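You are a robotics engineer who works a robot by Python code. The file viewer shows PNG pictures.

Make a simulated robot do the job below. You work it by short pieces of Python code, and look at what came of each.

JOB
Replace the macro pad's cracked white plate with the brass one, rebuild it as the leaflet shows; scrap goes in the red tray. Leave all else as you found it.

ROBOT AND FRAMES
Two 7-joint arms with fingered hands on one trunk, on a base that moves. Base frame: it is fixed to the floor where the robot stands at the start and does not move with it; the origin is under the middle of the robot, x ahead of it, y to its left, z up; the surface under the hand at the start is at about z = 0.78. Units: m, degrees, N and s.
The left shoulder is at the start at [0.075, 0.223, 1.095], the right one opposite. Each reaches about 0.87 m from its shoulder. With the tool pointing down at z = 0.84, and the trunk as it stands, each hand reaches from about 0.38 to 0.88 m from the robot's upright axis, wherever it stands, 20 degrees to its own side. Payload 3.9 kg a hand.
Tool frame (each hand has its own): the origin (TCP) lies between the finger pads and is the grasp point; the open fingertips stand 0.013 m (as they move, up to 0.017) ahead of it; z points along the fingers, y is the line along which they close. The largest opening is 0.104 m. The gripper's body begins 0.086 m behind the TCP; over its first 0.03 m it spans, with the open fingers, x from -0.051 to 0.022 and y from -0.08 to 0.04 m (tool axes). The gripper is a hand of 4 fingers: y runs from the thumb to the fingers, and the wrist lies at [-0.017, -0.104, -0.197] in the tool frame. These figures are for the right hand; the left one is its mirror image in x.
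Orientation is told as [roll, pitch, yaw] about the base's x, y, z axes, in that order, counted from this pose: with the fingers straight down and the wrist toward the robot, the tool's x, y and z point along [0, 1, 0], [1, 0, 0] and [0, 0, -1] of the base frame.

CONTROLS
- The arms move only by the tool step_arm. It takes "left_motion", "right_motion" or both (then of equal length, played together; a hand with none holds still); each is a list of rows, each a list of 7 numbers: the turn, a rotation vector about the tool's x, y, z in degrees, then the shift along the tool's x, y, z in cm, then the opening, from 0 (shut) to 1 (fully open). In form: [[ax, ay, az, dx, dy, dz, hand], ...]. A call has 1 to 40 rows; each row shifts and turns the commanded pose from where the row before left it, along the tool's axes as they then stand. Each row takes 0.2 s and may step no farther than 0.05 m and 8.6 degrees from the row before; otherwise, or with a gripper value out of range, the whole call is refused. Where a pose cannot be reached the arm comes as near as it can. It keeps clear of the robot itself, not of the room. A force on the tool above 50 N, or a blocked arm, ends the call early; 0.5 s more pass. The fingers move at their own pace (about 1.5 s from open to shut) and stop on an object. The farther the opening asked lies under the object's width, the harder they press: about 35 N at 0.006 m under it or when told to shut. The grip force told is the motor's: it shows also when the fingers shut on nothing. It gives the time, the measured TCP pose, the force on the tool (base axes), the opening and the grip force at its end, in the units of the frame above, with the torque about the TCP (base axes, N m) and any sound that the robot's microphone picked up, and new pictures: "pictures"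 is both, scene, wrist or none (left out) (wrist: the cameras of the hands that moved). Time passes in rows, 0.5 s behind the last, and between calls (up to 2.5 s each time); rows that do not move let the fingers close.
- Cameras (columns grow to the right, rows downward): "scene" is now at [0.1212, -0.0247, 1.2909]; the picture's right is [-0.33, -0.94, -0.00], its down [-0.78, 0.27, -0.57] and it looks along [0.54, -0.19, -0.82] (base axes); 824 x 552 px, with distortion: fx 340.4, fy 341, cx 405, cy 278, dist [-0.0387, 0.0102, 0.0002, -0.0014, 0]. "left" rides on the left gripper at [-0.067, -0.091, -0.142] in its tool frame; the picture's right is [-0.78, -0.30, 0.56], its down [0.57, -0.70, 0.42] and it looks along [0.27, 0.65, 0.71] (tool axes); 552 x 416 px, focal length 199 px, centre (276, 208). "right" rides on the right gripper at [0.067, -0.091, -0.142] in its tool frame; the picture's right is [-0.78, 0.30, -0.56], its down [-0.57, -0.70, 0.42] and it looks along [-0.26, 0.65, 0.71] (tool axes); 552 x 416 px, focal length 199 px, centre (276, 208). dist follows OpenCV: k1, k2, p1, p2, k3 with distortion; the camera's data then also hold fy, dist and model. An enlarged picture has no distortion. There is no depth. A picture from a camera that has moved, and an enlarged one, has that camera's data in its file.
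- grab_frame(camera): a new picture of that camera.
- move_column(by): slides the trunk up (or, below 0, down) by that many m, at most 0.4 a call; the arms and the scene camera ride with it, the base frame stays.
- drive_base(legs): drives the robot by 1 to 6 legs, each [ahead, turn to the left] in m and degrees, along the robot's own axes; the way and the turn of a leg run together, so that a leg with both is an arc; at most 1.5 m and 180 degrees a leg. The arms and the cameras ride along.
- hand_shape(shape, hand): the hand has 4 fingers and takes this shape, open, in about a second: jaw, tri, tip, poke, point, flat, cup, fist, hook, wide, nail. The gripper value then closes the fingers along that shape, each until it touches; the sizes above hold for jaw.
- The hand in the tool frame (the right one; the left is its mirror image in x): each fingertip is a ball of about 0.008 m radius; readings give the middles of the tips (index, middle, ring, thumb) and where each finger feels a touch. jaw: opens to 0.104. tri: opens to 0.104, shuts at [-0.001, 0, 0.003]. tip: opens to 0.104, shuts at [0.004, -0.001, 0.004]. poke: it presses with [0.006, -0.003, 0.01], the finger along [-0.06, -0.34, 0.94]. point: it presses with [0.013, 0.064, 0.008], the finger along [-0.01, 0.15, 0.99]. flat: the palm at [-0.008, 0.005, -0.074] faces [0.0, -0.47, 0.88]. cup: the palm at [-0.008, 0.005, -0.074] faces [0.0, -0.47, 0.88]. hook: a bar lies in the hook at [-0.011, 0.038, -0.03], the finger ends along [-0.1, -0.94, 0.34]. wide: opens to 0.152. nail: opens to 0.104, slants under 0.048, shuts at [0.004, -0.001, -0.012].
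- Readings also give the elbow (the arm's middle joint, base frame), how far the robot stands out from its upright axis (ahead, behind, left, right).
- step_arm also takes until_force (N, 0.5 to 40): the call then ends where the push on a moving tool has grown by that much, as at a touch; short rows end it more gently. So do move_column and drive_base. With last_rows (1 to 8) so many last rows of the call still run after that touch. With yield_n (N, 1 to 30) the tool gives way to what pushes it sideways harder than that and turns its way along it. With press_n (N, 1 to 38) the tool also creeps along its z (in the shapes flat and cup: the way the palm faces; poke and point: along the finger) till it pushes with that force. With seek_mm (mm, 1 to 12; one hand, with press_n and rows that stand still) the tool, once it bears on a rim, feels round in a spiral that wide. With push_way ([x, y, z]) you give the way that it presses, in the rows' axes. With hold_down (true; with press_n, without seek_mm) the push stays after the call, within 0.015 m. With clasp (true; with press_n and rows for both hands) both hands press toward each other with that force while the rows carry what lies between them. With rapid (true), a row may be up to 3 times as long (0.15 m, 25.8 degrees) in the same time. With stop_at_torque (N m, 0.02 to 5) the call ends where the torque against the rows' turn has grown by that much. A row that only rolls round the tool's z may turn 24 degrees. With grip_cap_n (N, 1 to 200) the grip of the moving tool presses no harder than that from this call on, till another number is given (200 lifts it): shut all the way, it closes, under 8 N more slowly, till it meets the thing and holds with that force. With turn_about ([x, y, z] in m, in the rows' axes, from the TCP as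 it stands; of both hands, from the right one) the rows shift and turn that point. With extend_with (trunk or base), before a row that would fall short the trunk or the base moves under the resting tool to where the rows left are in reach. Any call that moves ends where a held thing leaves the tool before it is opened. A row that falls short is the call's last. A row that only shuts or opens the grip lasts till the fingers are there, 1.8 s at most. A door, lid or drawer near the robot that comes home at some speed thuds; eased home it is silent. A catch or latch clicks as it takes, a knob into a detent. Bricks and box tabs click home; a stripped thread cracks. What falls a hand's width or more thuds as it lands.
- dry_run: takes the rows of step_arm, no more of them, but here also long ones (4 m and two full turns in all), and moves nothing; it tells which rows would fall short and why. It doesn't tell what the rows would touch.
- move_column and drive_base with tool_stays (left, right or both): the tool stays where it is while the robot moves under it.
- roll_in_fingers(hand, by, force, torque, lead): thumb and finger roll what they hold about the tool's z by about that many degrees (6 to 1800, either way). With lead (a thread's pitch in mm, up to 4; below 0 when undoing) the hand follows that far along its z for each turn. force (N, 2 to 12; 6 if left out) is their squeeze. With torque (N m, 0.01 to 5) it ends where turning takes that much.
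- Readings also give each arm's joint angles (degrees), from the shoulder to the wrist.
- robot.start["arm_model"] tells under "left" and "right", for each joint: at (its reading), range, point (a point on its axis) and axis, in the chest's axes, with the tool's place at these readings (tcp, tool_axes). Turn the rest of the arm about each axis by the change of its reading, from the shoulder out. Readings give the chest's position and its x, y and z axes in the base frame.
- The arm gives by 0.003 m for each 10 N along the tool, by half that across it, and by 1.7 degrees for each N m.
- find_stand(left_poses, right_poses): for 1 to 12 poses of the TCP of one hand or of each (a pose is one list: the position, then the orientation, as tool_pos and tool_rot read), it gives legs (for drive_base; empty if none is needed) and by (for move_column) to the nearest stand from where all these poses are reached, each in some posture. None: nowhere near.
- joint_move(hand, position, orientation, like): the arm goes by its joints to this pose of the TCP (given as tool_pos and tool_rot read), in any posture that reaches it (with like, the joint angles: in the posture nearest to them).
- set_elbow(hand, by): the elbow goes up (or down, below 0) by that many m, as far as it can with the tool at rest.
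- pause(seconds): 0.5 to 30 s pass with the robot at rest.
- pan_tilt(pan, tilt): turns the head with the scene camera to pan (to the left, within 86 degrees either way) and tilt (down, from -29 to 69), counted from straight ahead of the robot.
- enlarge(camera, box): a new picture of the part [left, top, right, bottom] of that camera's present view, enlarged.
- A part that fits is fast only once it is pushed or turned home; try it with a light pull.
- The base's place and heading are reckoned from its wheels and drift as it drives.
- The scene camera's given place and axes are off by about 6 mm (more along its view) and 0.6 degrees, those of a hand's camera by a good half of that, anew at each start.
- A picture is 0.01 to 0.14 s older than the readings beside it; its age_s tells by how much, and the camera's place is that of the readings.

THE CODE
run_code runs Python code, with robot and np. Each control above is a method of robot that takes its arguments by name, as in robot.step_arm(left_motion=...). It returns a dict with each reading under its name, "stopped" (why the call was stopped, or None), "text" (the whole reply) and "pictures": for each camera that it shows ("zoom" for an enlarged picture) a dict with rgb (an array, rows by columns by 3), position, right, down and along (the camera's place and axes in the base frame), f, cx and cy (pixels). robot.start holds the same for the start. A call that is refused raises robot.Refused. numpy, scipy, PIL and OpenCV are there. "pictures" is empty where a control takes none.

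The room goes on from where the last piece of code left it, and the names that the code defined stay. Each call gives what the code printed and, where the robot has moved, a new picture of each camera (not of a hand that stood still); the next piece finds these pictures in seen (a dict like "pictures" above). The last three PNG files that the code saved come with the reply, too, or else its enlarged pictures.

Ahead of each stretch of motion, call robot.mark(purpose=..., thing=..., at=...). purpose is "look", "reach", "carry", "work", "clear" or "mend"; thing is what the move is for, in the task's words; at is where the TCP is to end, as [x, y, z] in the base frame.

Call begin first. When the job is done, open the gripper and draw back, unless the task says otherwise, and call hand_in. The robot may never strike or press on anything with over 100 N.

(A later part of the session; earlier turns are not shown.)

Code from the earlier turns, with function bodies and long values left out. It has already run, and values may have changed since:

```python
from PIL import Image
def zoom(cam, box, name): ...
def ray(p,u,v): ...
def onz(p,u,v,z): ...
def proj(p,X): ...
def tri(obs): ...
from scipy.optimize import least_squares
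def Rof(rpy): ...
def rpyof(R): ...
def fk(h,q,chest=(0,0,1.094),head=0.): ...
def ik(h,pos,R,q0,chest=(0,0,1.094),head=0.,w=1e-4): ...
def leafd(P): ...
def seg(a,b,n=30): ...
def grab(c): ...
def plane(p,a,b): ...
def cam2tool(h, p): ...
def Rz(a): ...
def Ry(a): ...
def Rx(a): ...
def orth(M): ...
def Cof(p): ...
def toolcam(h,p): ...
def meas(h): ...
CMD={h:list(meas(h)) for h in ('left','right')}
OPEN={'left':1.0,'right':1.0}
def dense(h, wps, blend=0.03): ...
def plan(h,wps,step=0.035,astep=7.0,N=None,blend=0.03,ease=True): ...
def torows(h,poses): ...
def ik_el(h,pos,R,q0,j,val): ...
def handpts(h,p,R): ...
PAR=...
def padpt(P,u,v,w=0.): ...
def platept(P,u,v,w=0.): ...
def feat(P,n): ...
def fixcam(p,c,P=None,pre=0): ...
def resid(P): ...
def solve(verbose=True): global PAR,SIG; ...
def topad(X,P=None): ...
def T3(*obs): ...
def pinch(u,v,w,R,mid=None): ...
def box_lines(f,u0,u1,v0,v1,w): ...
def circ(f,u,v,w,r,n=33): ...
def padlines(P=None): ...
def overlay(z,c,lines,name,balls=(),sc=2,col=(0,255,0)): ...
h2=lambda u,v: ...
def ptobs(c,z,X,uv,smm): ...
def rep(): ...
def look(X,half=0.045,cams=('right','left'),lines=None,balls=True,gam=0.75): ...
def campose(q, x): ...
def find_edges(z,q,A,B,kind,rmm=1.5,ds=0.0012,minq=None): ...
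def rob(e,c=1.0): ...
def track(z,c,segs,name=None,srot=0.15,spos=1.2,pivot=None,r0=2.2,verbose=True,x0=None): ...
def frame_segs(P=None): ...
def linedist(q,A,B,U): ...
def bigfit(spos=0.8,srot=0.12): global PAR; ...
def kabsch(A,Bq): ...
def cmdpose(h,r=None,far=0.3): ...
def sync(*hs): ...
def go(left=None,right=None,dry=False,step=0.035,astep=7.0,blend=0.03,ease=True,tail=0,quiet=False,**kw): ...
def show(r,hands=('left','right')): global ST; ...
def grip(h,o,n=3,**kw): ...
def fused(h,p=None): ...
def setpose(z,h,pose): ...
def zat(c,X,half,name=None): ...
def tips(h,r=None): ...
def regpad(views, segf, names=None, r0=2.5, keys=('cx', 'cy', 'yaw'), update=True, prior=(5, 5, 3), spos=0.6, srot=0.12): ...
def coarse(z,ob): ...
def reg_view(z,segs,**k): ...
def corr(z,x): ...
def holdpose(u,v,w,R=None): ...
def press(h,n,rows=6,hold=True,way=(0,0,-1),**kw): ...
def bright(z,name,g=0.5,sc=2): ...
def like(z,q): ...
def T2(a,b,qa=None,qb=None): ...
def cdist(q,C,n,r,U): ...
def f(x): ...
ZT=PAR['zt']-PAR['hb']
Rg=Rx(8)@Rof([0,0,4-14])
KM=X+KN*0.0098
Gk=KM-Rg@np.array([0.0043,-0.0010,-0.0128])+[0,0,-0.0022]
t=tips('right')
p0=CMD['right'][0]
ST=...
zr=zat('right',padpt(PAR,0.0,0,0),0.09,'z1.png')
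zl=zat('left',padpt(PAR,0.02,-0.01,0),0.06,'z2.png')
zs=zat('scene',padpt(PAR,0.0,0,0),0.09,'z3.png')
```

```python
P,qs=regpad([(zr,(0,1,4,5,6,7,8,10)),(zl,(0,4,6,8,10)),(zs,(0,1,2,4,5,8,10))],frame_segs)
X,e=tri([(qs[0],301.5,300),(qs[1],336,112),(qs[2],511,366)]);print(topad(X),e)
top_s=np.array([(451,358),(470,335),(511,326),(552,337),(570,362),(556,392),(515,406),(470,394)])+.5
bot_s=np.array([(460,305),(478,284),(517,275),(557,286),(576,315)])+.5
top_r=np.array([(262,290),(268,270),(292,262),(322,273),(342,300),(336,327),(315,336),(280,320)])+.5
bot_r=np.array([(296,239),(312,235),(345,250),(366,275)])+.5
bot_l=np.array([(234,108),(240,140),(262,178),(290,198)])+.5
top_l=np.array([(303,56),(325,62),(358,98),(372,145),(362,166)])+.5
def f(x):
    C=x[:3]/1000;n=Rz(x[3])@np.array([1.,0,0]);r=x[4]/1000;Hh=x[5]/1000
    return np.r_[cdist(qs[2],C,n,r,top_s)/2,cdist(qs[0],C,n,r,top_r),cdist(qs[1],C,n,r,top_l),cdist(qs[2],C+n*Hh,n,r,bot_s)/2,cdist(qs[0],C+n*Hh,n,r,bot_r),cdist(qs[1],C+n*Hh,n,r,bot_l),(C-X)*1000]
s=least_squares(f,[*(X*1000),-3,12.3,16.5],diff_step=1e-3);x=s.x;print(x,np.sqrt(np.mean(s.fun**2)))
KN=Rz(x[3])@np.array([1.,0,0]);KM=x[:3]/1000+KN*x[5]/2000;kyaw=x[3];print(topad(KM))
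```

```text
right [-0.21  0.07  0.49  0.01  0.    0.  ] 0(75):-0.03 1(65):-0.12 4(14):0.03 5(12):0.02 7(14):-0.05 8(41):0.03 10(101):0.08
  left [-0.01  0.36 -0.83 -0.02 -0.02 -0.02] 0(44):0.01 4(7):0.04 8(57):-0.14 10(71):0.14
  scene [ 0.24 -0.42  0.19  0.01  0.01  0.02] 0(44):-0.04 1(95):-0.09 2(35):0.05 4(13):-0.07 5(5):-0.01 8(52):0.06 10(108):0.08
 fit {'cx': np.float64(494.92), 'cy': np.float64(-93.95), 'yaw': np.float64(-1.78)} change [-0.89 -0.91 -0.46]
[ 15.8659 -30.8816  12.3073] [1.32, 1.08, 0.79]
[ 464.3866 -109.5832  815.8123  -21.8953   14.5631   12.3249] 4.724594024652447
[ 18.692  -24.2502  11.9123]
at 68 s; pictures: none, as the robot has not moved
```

```python
Xk=padpt(PAR,0.018,-0.023,0.012)
k1=zat('right',Xk,0.028);k2=zat('left',Xk,0.028);k3=zat('scene',Xk,0.03)
bright(k1,'z1.png');bright(k2,'z2.png');bright(k3,'z3.png',sc=1)
```

```text
at 71 s; pictures: z1.png, z2.png, z3.png
```

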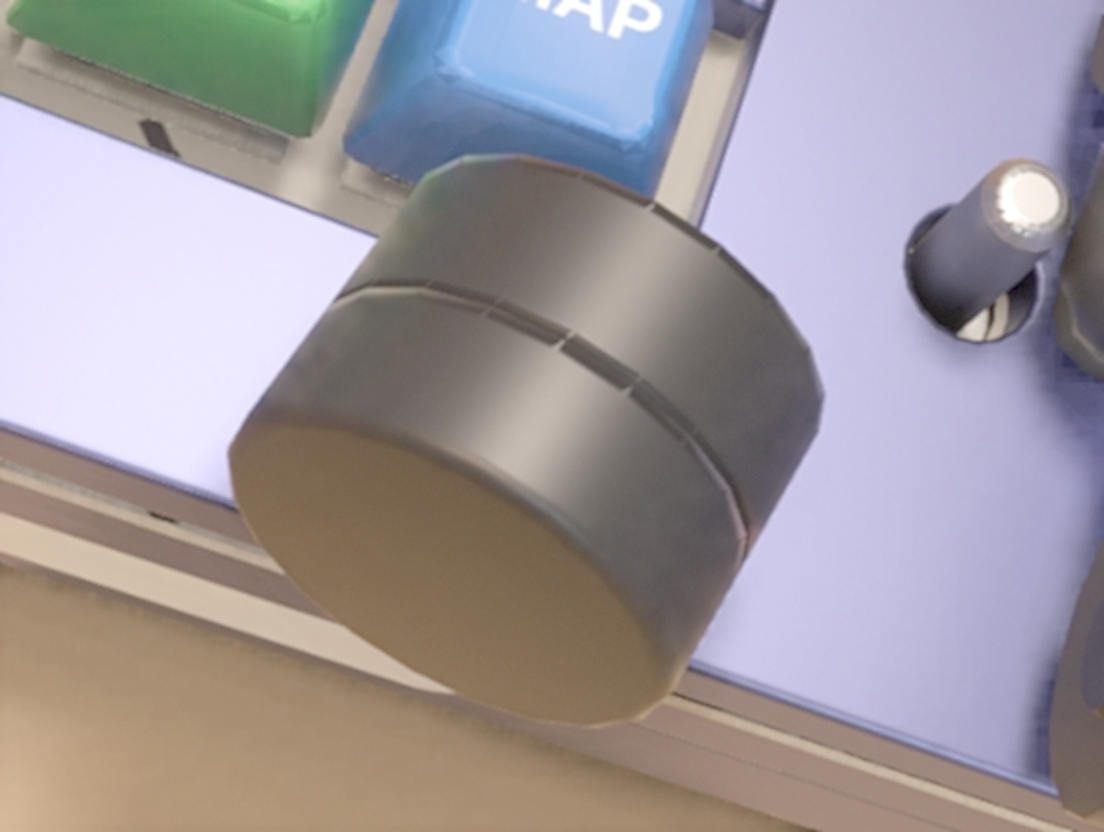

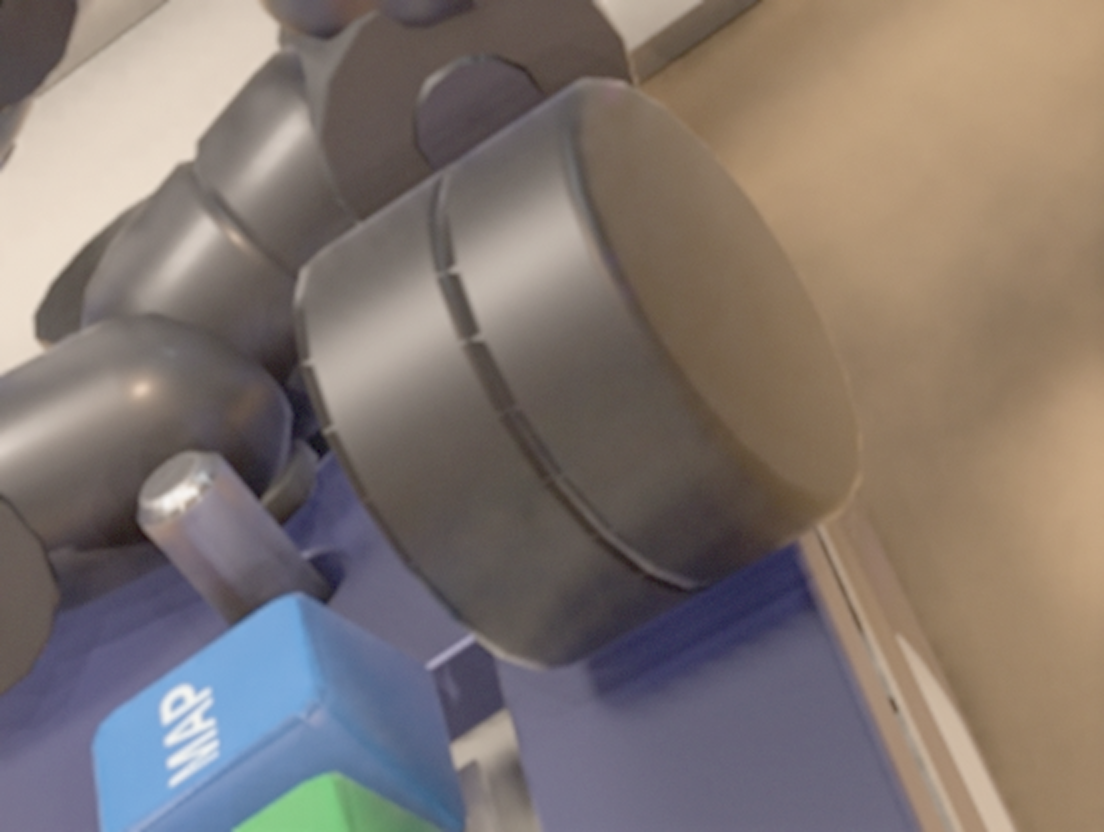

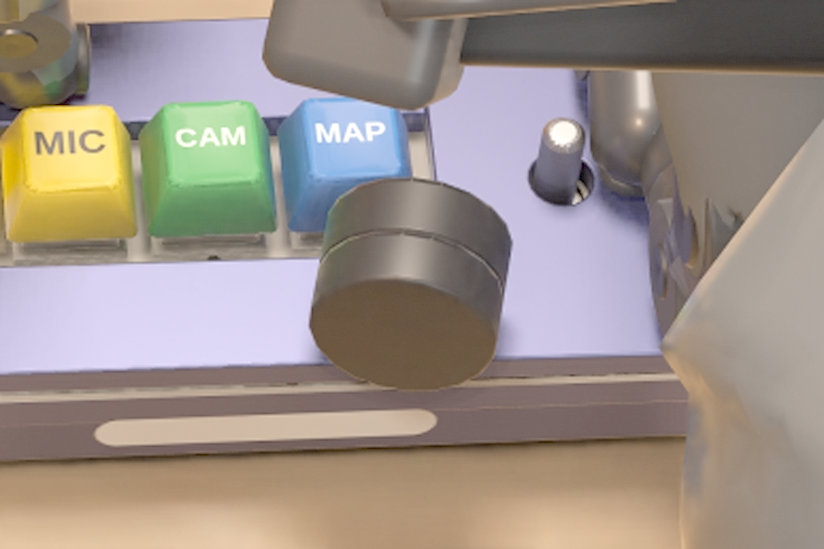

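```python
q1,q2,q3=like(k1,qs[0]),like(k2,qs[1]),like(k3,qs[2])
t1=np.array([(229,455),(240,510),(300,590),(400,665),(520,717),(590,726),(645,712)])/2
b1=np.array([(425,178),(468,155),(525,155),(585,172),(655,203),(718,246),(775,295),(812,350),(824,397)])/2
t2=np.array([(600,79),(650,98),(720,165),(800,285),(850,390),(862,460),(850,500)])/2
b2=np.array([(300,272),(295,315),(325,435),(365,515),(420,590),(480,645),(525,667)])/2
t3=np.array([(310,320),(330,360),(375,385),(420,390),(465,380),(493,352)])+.5
b3=np.array([(330,210),(355,187),(400,178),(445,183),(490,205),(511,235)])+.5
def f(x):
    C=x[:3]/1000;n=Rz(x[3])@np.array([1.,0,0]);r=x[4]/1000;Hh=x[5]/1000
    return np.r_[cdist(q1,C,n,r,t1),cdist(q2,C,n,r,t2),cdist(q3,C,n,r,t3),cdist(q1,C+n*Hh,n,r,b1),cdist(q2,C+n*Hh,n,r,b2),cdist(q3,C+n*Hh,n,r,b3)]
x0=np.array([*(X*1000),-10,12.3,16.5]);s=least_squares(lambda d:f(x0+d-100),np.full(6,100.),diff_step=1e-3);x=x0+s.x-100;print(x,np.sqrt(np.mean(s.fun**2)))
KN=Rz(x[3])@np.array([1.,0,0]);KM=x[:3]/1000+KN*x[5]/2000;kyaw=x[3];print(topad(KM))
```

```text
[ 461.0722 -108.4668  816.6749  -14.2243   12.0989   17.4637] 2.0017306378792825
[ 17.4414 -24.8575  12.7749]
at 71 s; pictures: none, as the robot has not moved
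```

```python
sync()
Rg=Rof([0,0,kyaw-15])
MIDN=np.array([0.0043,-0.0014,-0.0127])
Gk=np.array([KM[0],KM[1],PAR['zt']+0.0203])-Rg@MIDN
pl=np.array(ST['left_tool_pos']);p0=CMD['right'][0]
wl=[(np.array([*CMD['left'][0][:2],pl[2]+0.010]),None),(np.array([CMD['left'][0][0],CMD['left'][0][1]+0.012,pl[2]+0.022]),None),(None,),(None,)]
wr=[(p0+[0,0,0.02],None,0.03),(p0+[-0.008,0.012,0.036],Rof([3,0,-16]),0.15),(Gk+[0,0,0.022],Rg,0.28),(Gk,Rg,0.28)]
r=go(left=wl,right=wr,dry=True,step=0.012,blend=0.008)
if 'every row' in r['text']:
    robot.mark(purpose='mend',thing='knob',at=Gk.tolist())
    r=go(left=wl,right=wr,step=0.012,blend=0.008)
    print(topad(tips('right')[0]),topad(tips('right')[3]))
    Z=look(KM+[0,0,0.004],0.04,('right','left'),gam=0.55)
```

```text
9 every row is in reach
t=76.6 stopped=None
 left: pos [0.5241, -0.0492, 0.8334] rot [-0.1, -23.9, -87.7] F [-0.3, -0.7, -1.0] T [-0.01, -0.01, 0.04] w 0.0002 gf 0.0 tips [-0.007, -0.0012, 0.0025] [-0.0058, -0.0032, -0.0405]
 right: pos [0.4696, -0.1138, 0.8101] rot [-0.1, 0.1, -28.9] F [-0.4, -0.8, -0.4] T [0.0, 0.0, 0.02] w 0.0287 gf 0.1 tips [0.009, 0.0217, -0.012] [0.0002, -0.0232, -0.0134]
 extra {'right_touch': [[0.0136, 0.0168, -0.004], None, None, None]}
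  left cmd-aim [-0.  -0.1 -0.1] cam-cmd [ 1.8  0.4 -1.4] read-cmd [ 1.3  0.9 -1. ] rot cam-cmd [-0.08  0.08  0.14]
  right cmd-aim [ 0.4  0.2 -0.4] cam-cmd [0.2 1.1 0.4] read-cmd [ 0.6  1.1 -1. ] rot cam-cmd [0.01 0.16 0.25]
[22.9917 -1.5378 18.815 ] [ 10.2624 -45.4834  20.2857]
at 77 s; pictures: scene, right, left, z1.png, z2.png
```

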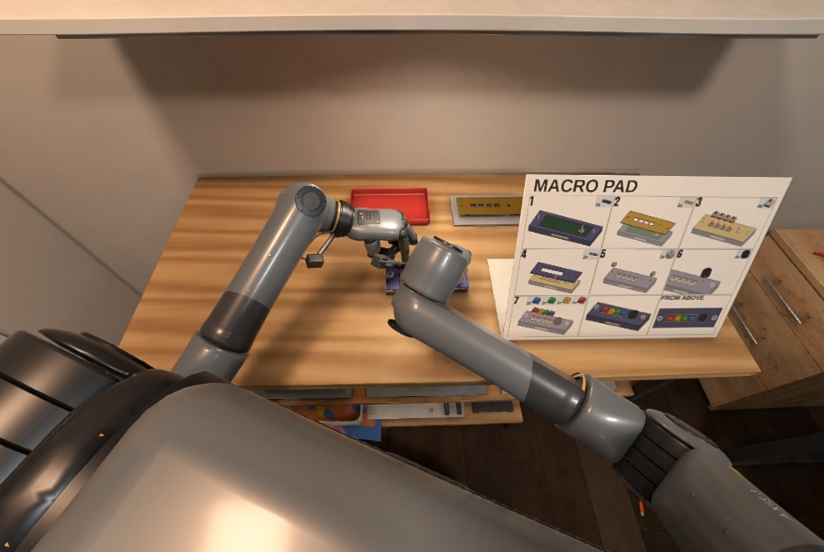

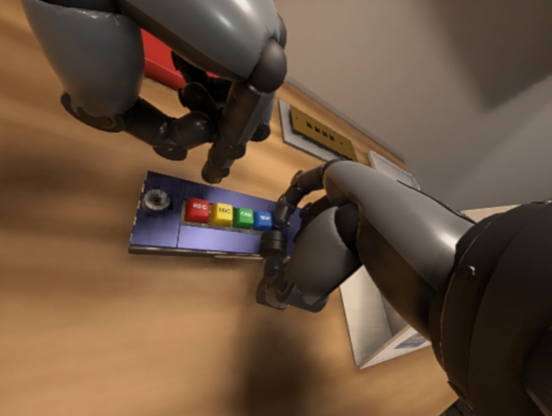

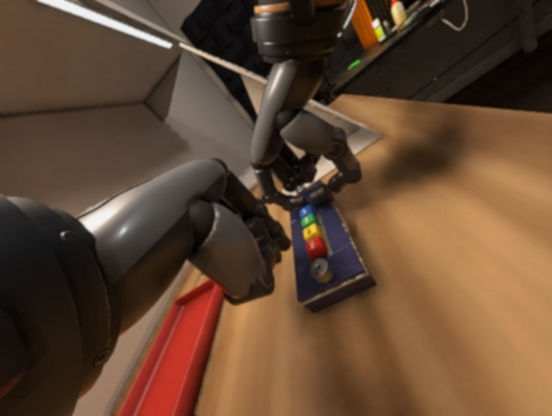

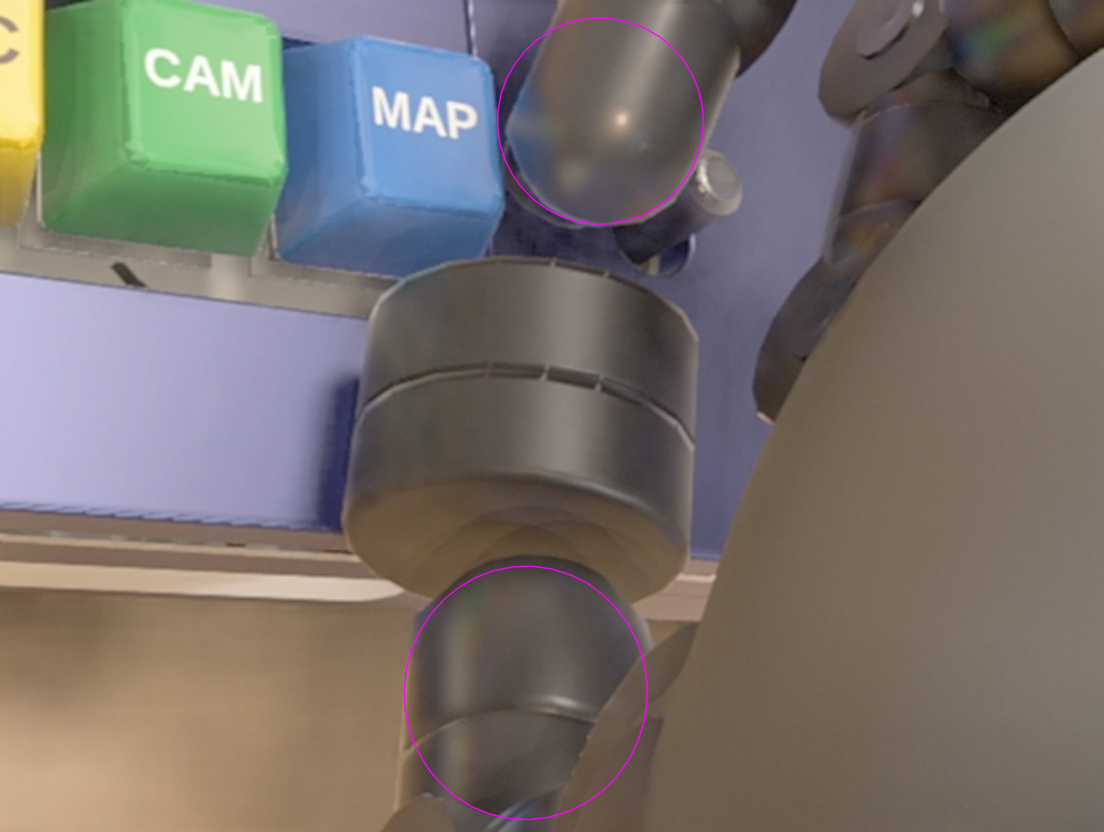

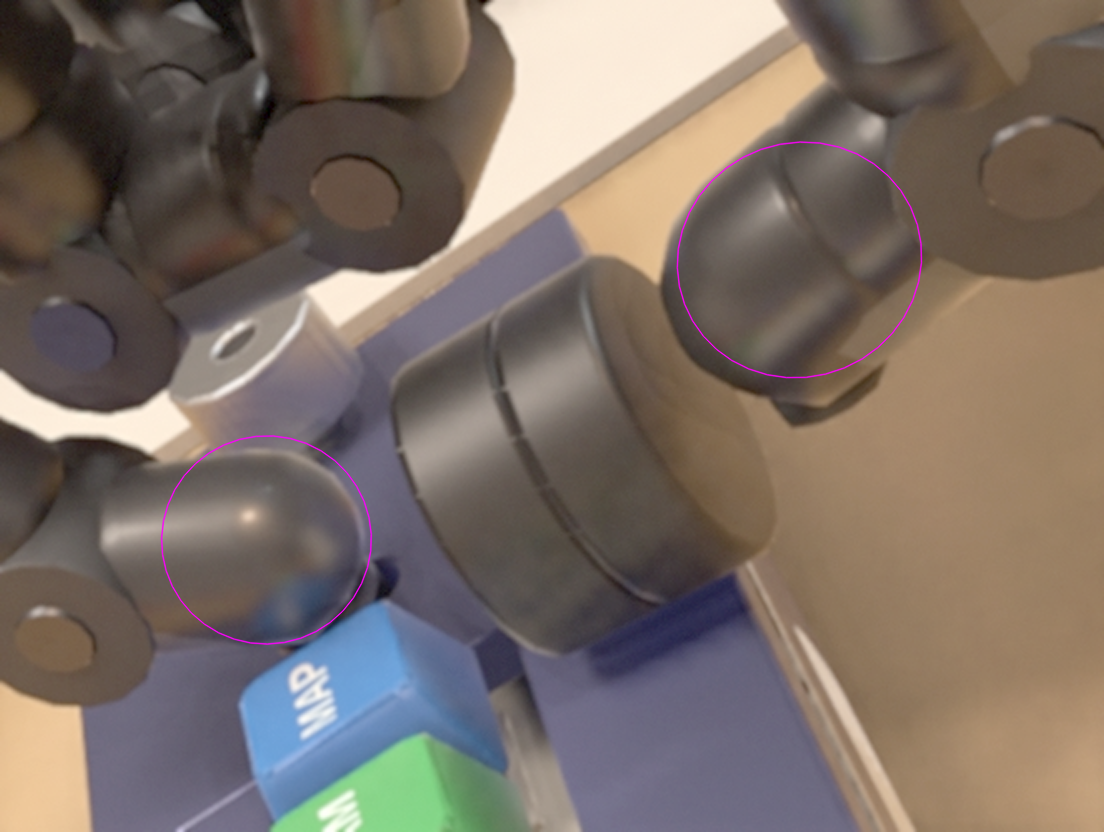

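```python
r=grip('right',0.0,6,grip_cap_n=5)
print(topad(tips('right')[0]),topad(tips('right')[3]))
Z0=look(KM+[0,0,0.004],0.04,('right',),gam=0.55);Image.open('z1.png').save('z0.png')
if r['right_gripper_width']>0.008:
    robot.mark(purpose='carry',thing='knob',at=(Gk+[0,0,0.006]).tolist())
    r=go(right=[(CMD['right'][0]+[0,0,0.006],None)],step=0.004,tail=3)
Z=look(KM+[0,0,0.008],0.04,('right','left'),gam=0.55)
```

```text
t=78.9 stopped=None
 right: pos [0.4713, -0.116, 0.8098] rot [-0.1, -0.1, -29.2] F [0.2, -2.5, 0.4] T [0.01, -0.03, -0.04] w 0.0117 gf 5.3 tips [0.0079, 0.0118, -0.0124] [-0.0001, -0.0169, -0.0127]
 extra {'left_mean force': [-0.03, -0.12, -0.03], 'right_mean force': [0.28, -2.28, 1.06], 'right_touch': [[0.0088, 0.0095, -0.0095], None, None, [0.002, -0.01, -0.0119]]}
[20.9879 -9.4914 18.5782] [ 14.864  -38.6496  18.8517]
t=80.4 stopped=None
 right: pos [0.4691, -0.1141, 0.8167] rot [-0.2, 0.0, -29.1] F [0.8, -0.5, 0.9] T [-0.01, -0.01, 0.03] w 0.0116 gf 3.1 tips [0.0081, 0.0106, -0.0121] [-0.0001, -0.0169, -0.0127]
 extra {'left_mean force': [0.12, -0.39, -0.33], 'right_mean force': [0.0, -0.19, -0.24], 'right_touch': [[0.0071, 0.006, -0.0119], None, None, [0.0025, -0.0109, -0.0128]]}
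  right cmd-aim [-0.4 -0.1  0.7] cam-cmd [ 0.6  0.9 -1.4] read-cmd [ 0.5  0.9 -1.1] rot cam-cmd [-0.03  0.09  0.22]
at 80 s; pictures: scene, right, z0.png, z1.png, z2.png
```

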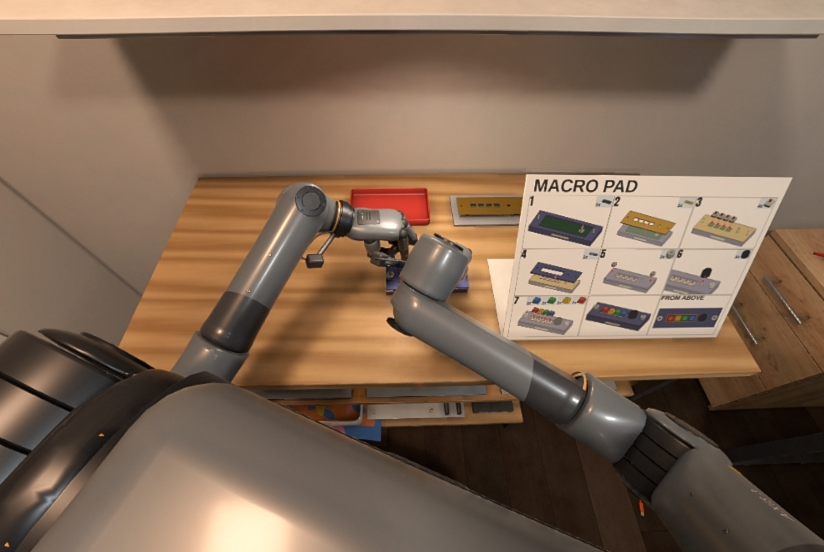

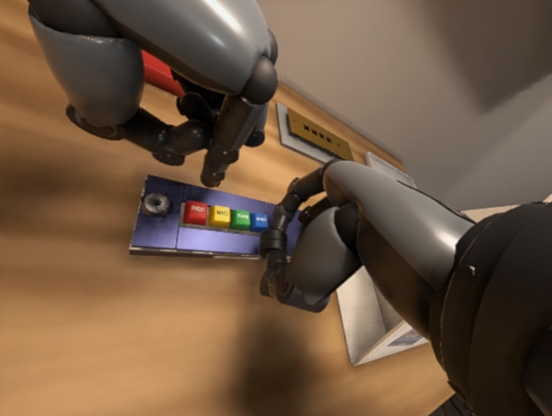

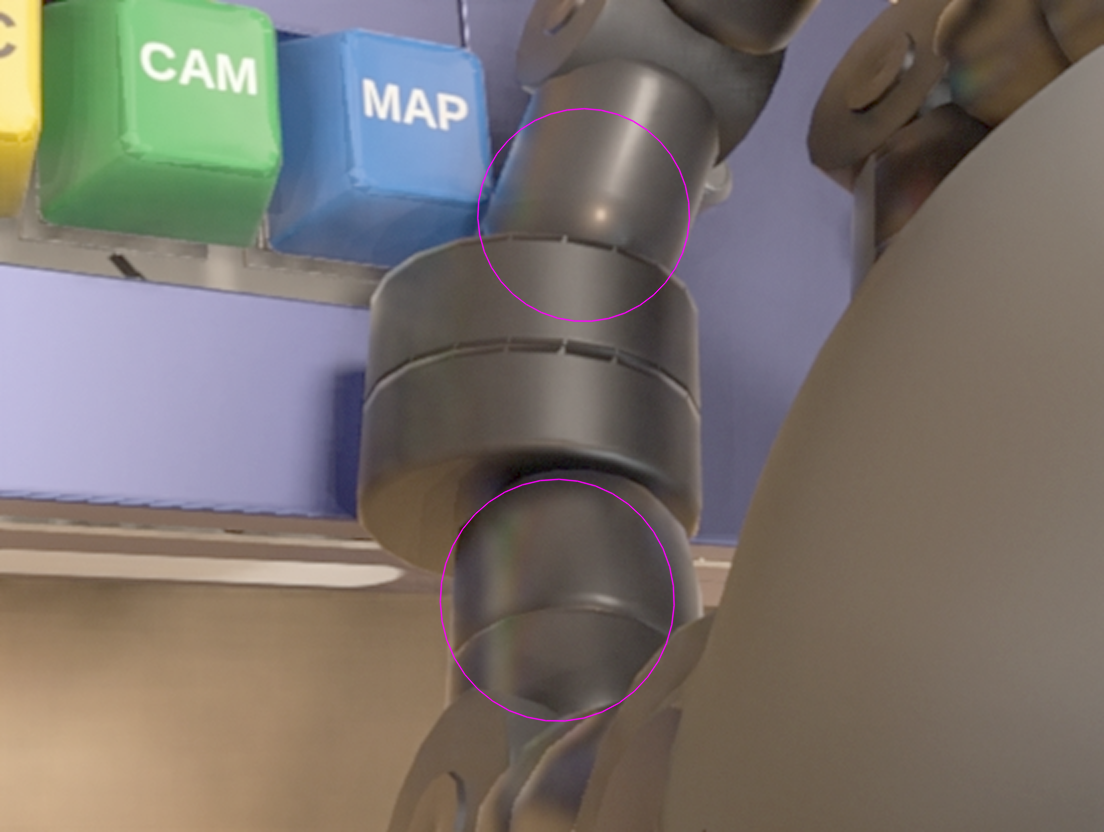

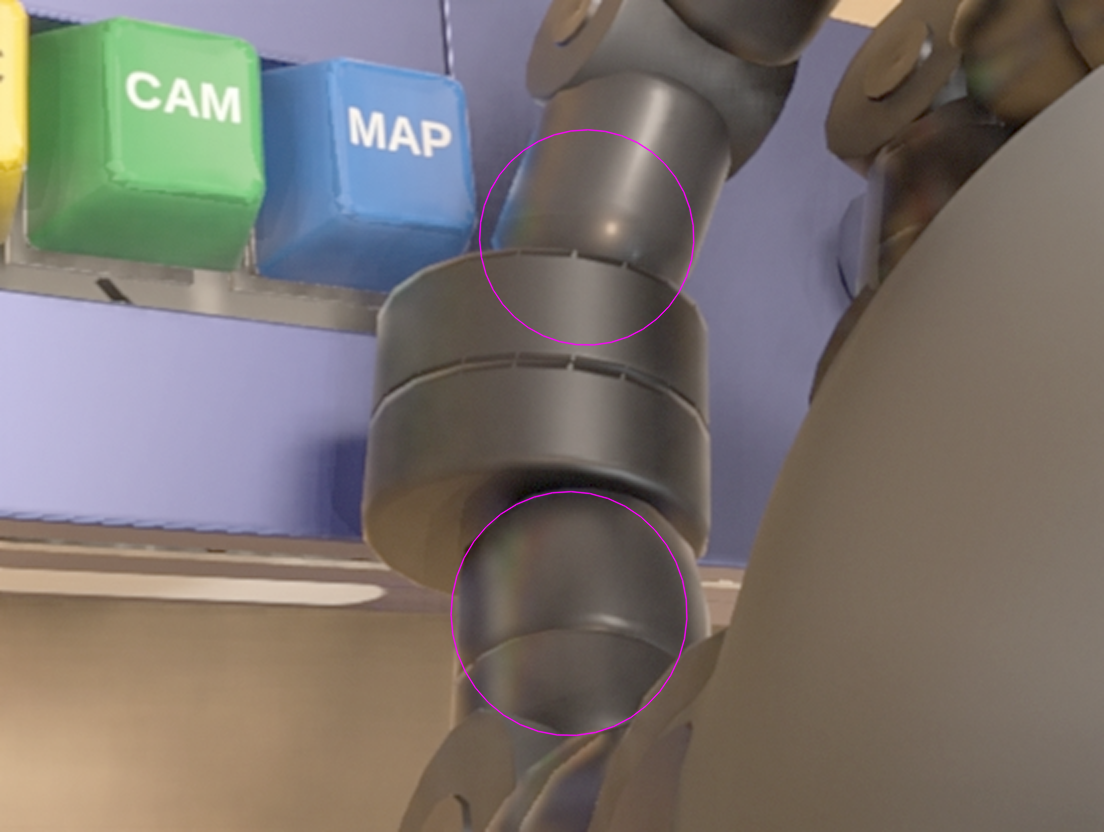

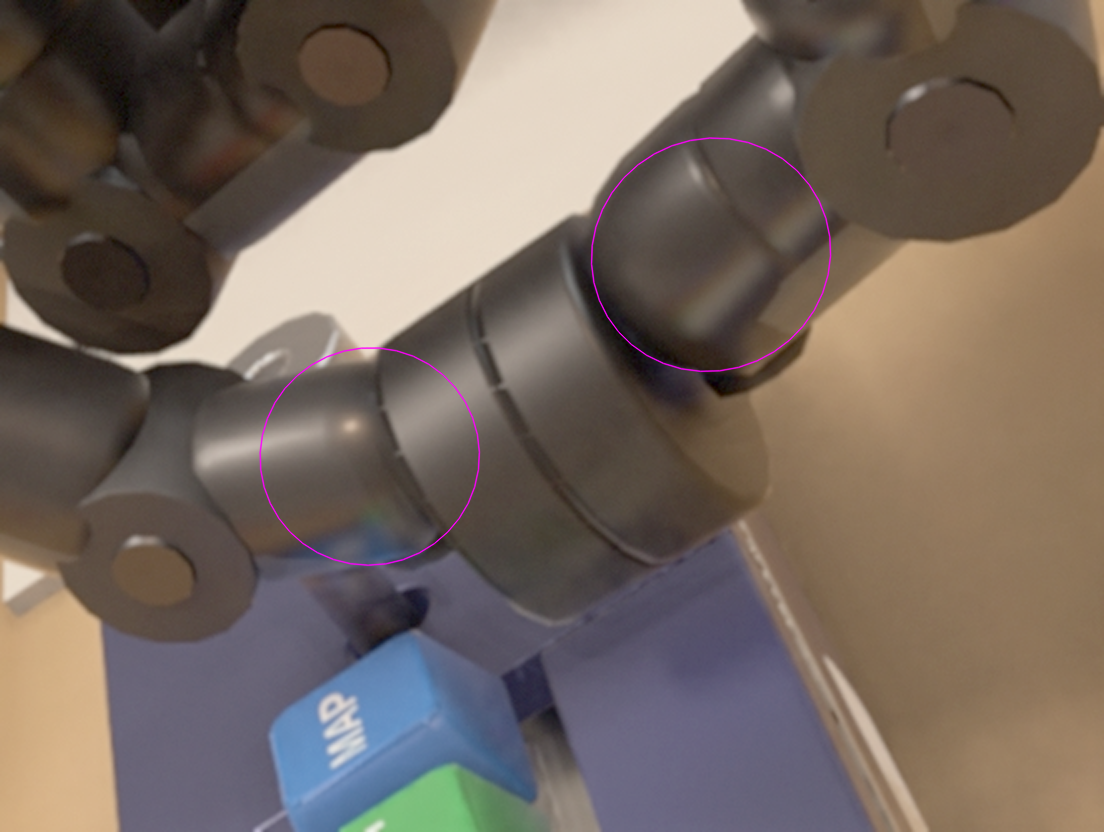

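```python
ct=np.array([0.004,-0.003,-0.0124])
Ru=Rof([0,0,-16.6])            # pinch line along base x
Rt=Ry(28)@Ru
RIM=np.array([0.383,-0.135,ZT])
Gp=RIM+[0.0011,0,0.0205]-Rt@ct
print(Rt[:,2])
p0=CMD['right'][0]
wr=[(p0+[-0.004,0,0.008],None),(p0+[-0.04,-0.008,0.012],Ry(8)@Rof([0,0,-22])),(Gp+[0,0,0.02],Rt),(Gp+[0,0,0.005],Rt)]
r=go(right=wr,dry=True,step=0.018)
if 'every row' in r['text']:
    robot.mark(purpose='carry',thing='knob',at=Gp.tolist())
    r=go(right=wr,step=0.018,blend=0.012)
    if not r['stopped']:
        r=go(right=[(Gp+[0,0,-0.003],Rt)],step=0.0015,ease=False,until_force=1.5)
        print((fused('right')[0]-Gp)*1000)
Z=look(RIM+[0,0,0.015],0.04,('right','left','scene'),gam=0.55)
```

```text
[-0.4695  0.     -0.8829]
8 every row is in reach
t=82.5 stopped=None
 right: pos [0.3818, -0.1386, 0.7945] rot [-8.4, 26.7, -18.7] F [0.2, 1.4, -0.2] T [0.01, 0.0, -0.02] w 0.0116 gf 2.9 tips [0.0081, 0.0106, -0.0121] [-0.0001, -0.0169, -0.0127]
 extra {'right_touch': [[0.0071, 0.0067, -0.0115], None, None, [0.0022, -0.0113, -0.0127]]}
  right cmd-aim [ 0.4 -0.3 -0.1] cam-cmd [ 1.5  0.5 -0.6] read-cmd [ 1.6  1.4 -2. ] rot cam-cmd [ 0.16 -0.04 -0.03]
t=83.9 stopped=None
 right: pos [0.3787, -0.1407, 0.7897] rot [-8.4, 26.7, -18.7] F [-0.2, -0.1, -0.2] T [-0.01, 0.0, 0.03] w 0.0116 gf 2.6 tips [0.0081, 0.0106, -0.0121] [-0.0001, -0.0169, -0.0127]
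 extra {'right_touch': [[0.0072, 0.0057, -0.012], None, None, [0.0017, -0.0113, -0.0127]]}
  right cmd-aim [-0.2  0.  -0.1] cam-cmd [-2.5 -1.6  1.8] read-cmd [-0.9 -1.1  1.2] rot cam-cmd [ 0.11 -0.04 -0.2 ]
[-1.0224 -0.6781 -2.2943]
at 84 s; pictures: scene, right, z1.png, z2.png, z3.png
```

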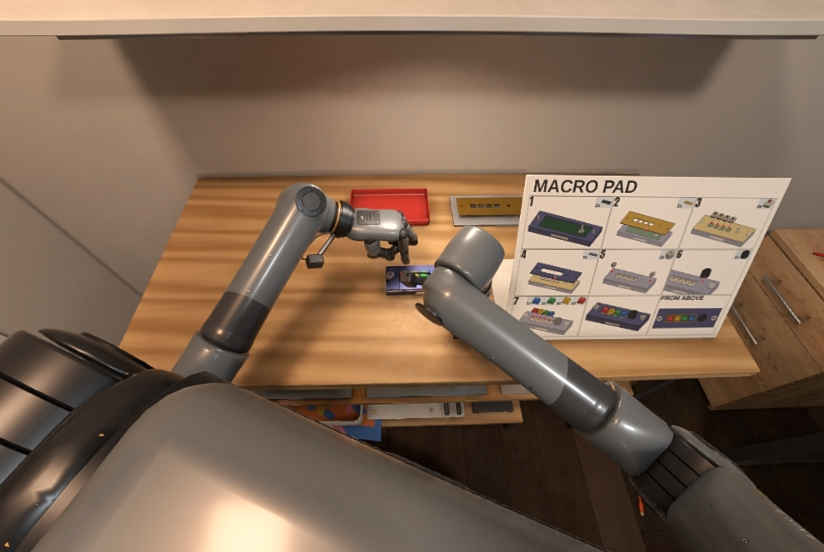

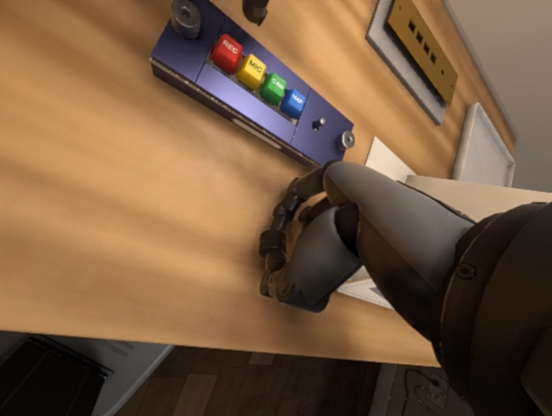

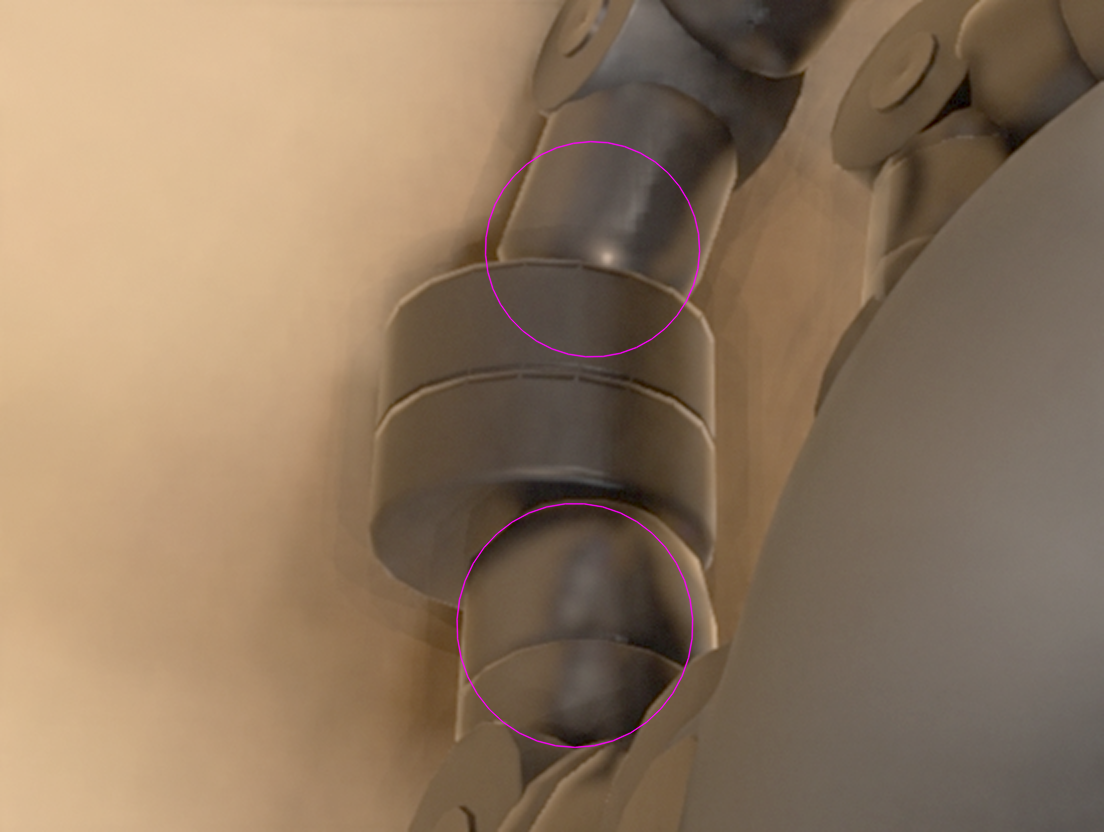

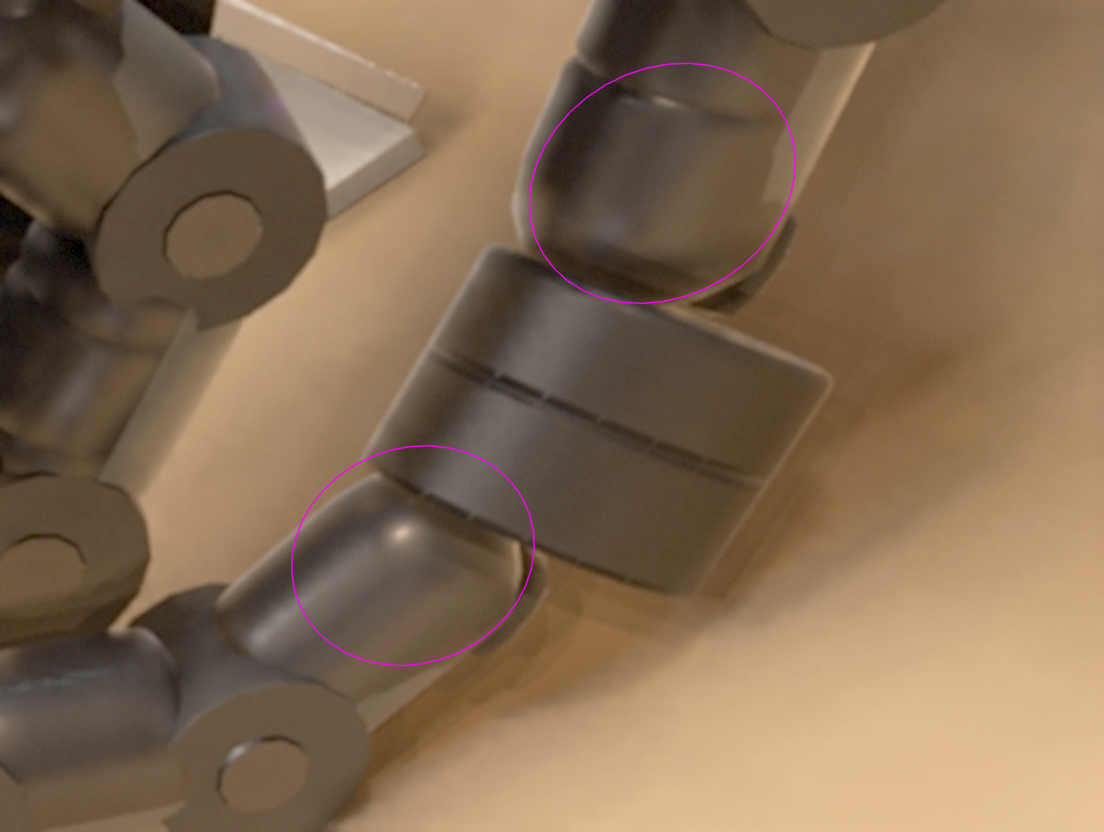

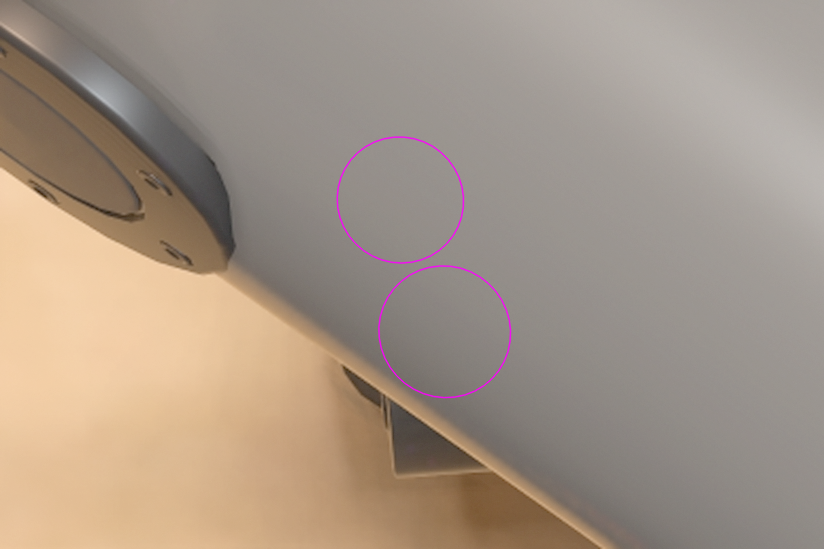

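```python
r=go(right=[(CMD['right'][0]+[0,0,-0.0045],Rt)],step=0.001,ease=False,until_force=1.2)
print((fused('right')[0]-Gp)*1000)
Z=look(RIM+[0,0,0.012],0.04,('left',),gam=0.55)
```

```text
t=84.9 stopped=stopped in row 2 (right hand): the force on the tool changed by as much as was asked; the commanded pose now lies on the row's line, as far along as the tool got
 right: pos [0.3779, -0.1409, 0.7886] rot [-8.4, 26.6, -18.6] F [0.3, 0.8, 0.4] T [0.0, -0.06, 0.0] w 0.0117 gf 3.4 tips [0.0081, 0.0106, -0.0121] [-0.0001, -0.0169, -0.0127]
 extra {'right_touch': [[0.0076, 0.0066, -0.0112], None, None, [0.0018, -0.0104, -0.0127]], 'stopped in row 2 (right hand)': "the force on the tool changed by as much as was asked; the commanded pose now lies on the row's line, as far along as the tool got"}
  right cmd-aim [-0.1  0.   4.3] cam-cmd [-1.2 -1.1  0.6] read-cmd [-1.6 -1.3  0.3] rot cam-cmd [ 0.21 -0.13 -0.15]
[-1.1954 -0.6597 -3.067 ]
at 85 s; pictures: scene, z1.png
```

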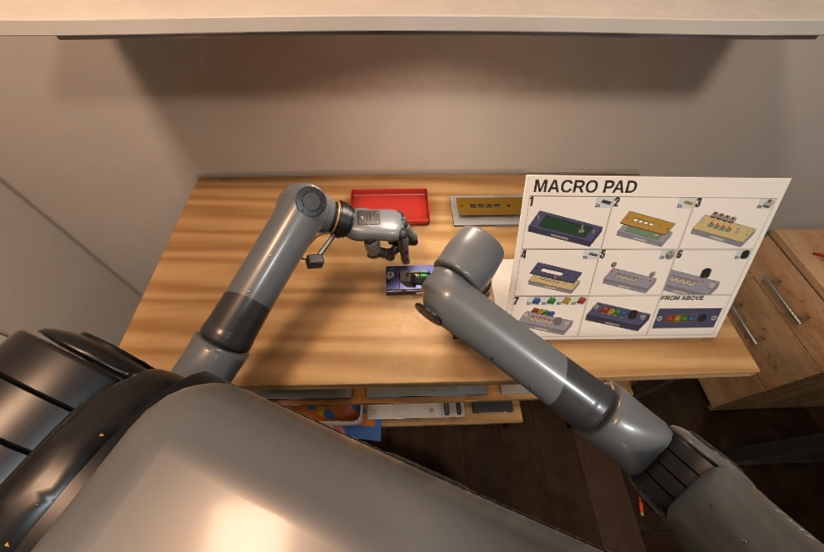

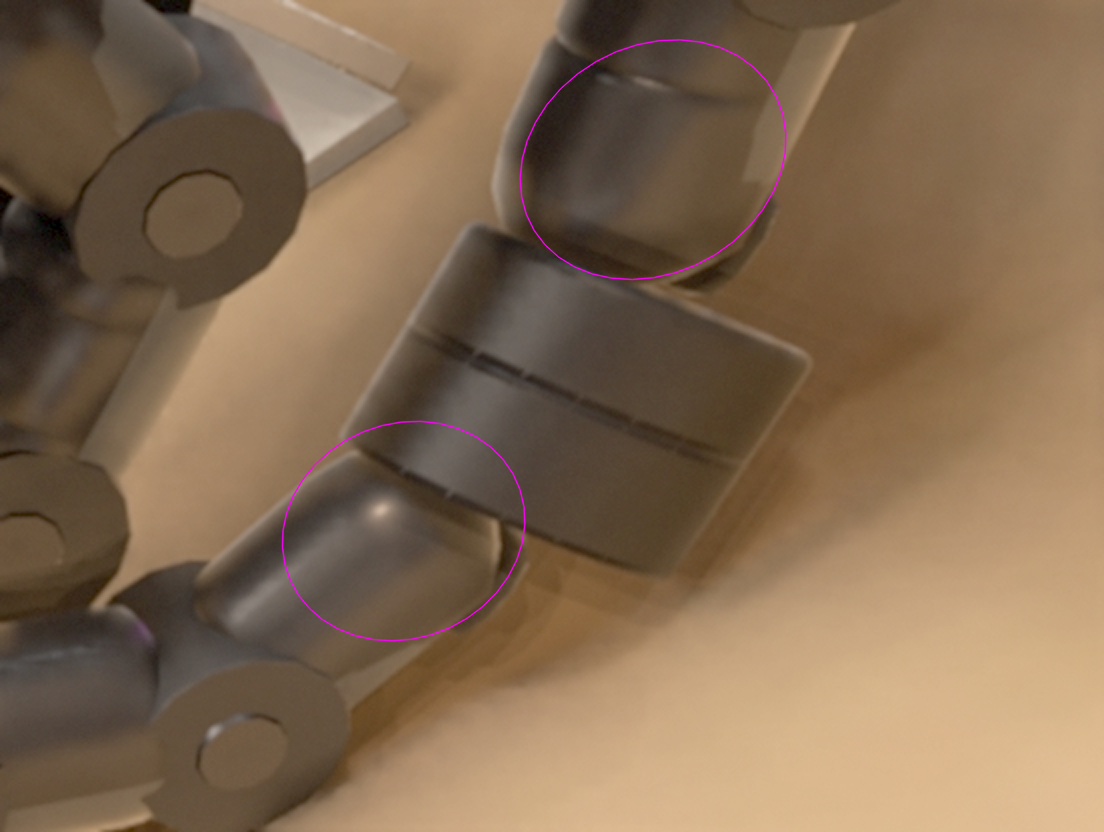

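```python
ZT=0.780
RIM=CMD['right'][0]+Rt@ct-[0.0011,0,0.0205];print(RIM)
OPEN['right']=0.13
c2=np.array([0.0043,-0.0012,-0.0125])
E1=RIM+[0.019,0,0.024]-Ru@c2
robot.mark(purpose='mend',thing='knob',at=E1.tolist())
r=go(right=[(E1,Ru,0.33)],step=0.004,astep=5,tail=2)
Z=look(RIM+[0.012,0,0.01],0.045,('right','left'),gam=0.55)
```

```text
[ 0.3827 -0.1349  0.7796]
t=86.9 stopped=None
 right: pos [0.4021, -0.1382, 0.791] rot [-0.3, 0.0, -16.7] F [0.6, -1.3, 0.7] T [0.01, 0.02, 0.0] w 0.0333 gf 0.0 tips [0.0092, 0.0242, -0.0112] [0.0004, -0.0256, -0.0127]
 extra {'left_mean force': [-0.23, -0.1, 0.04], 'right_mean force': [0.41, 0.28, 0.03]}
  right cmd-aim [ 0.  -0.1 -0.3] cam-cmd [ 0.5 -1.   1.1] read-cmd [0.5 1.2 0.2] rot cam-cmd [-0.12  0.08  0.07]
at 87 s; pictures: scene, right, z1.png, z2.png
```

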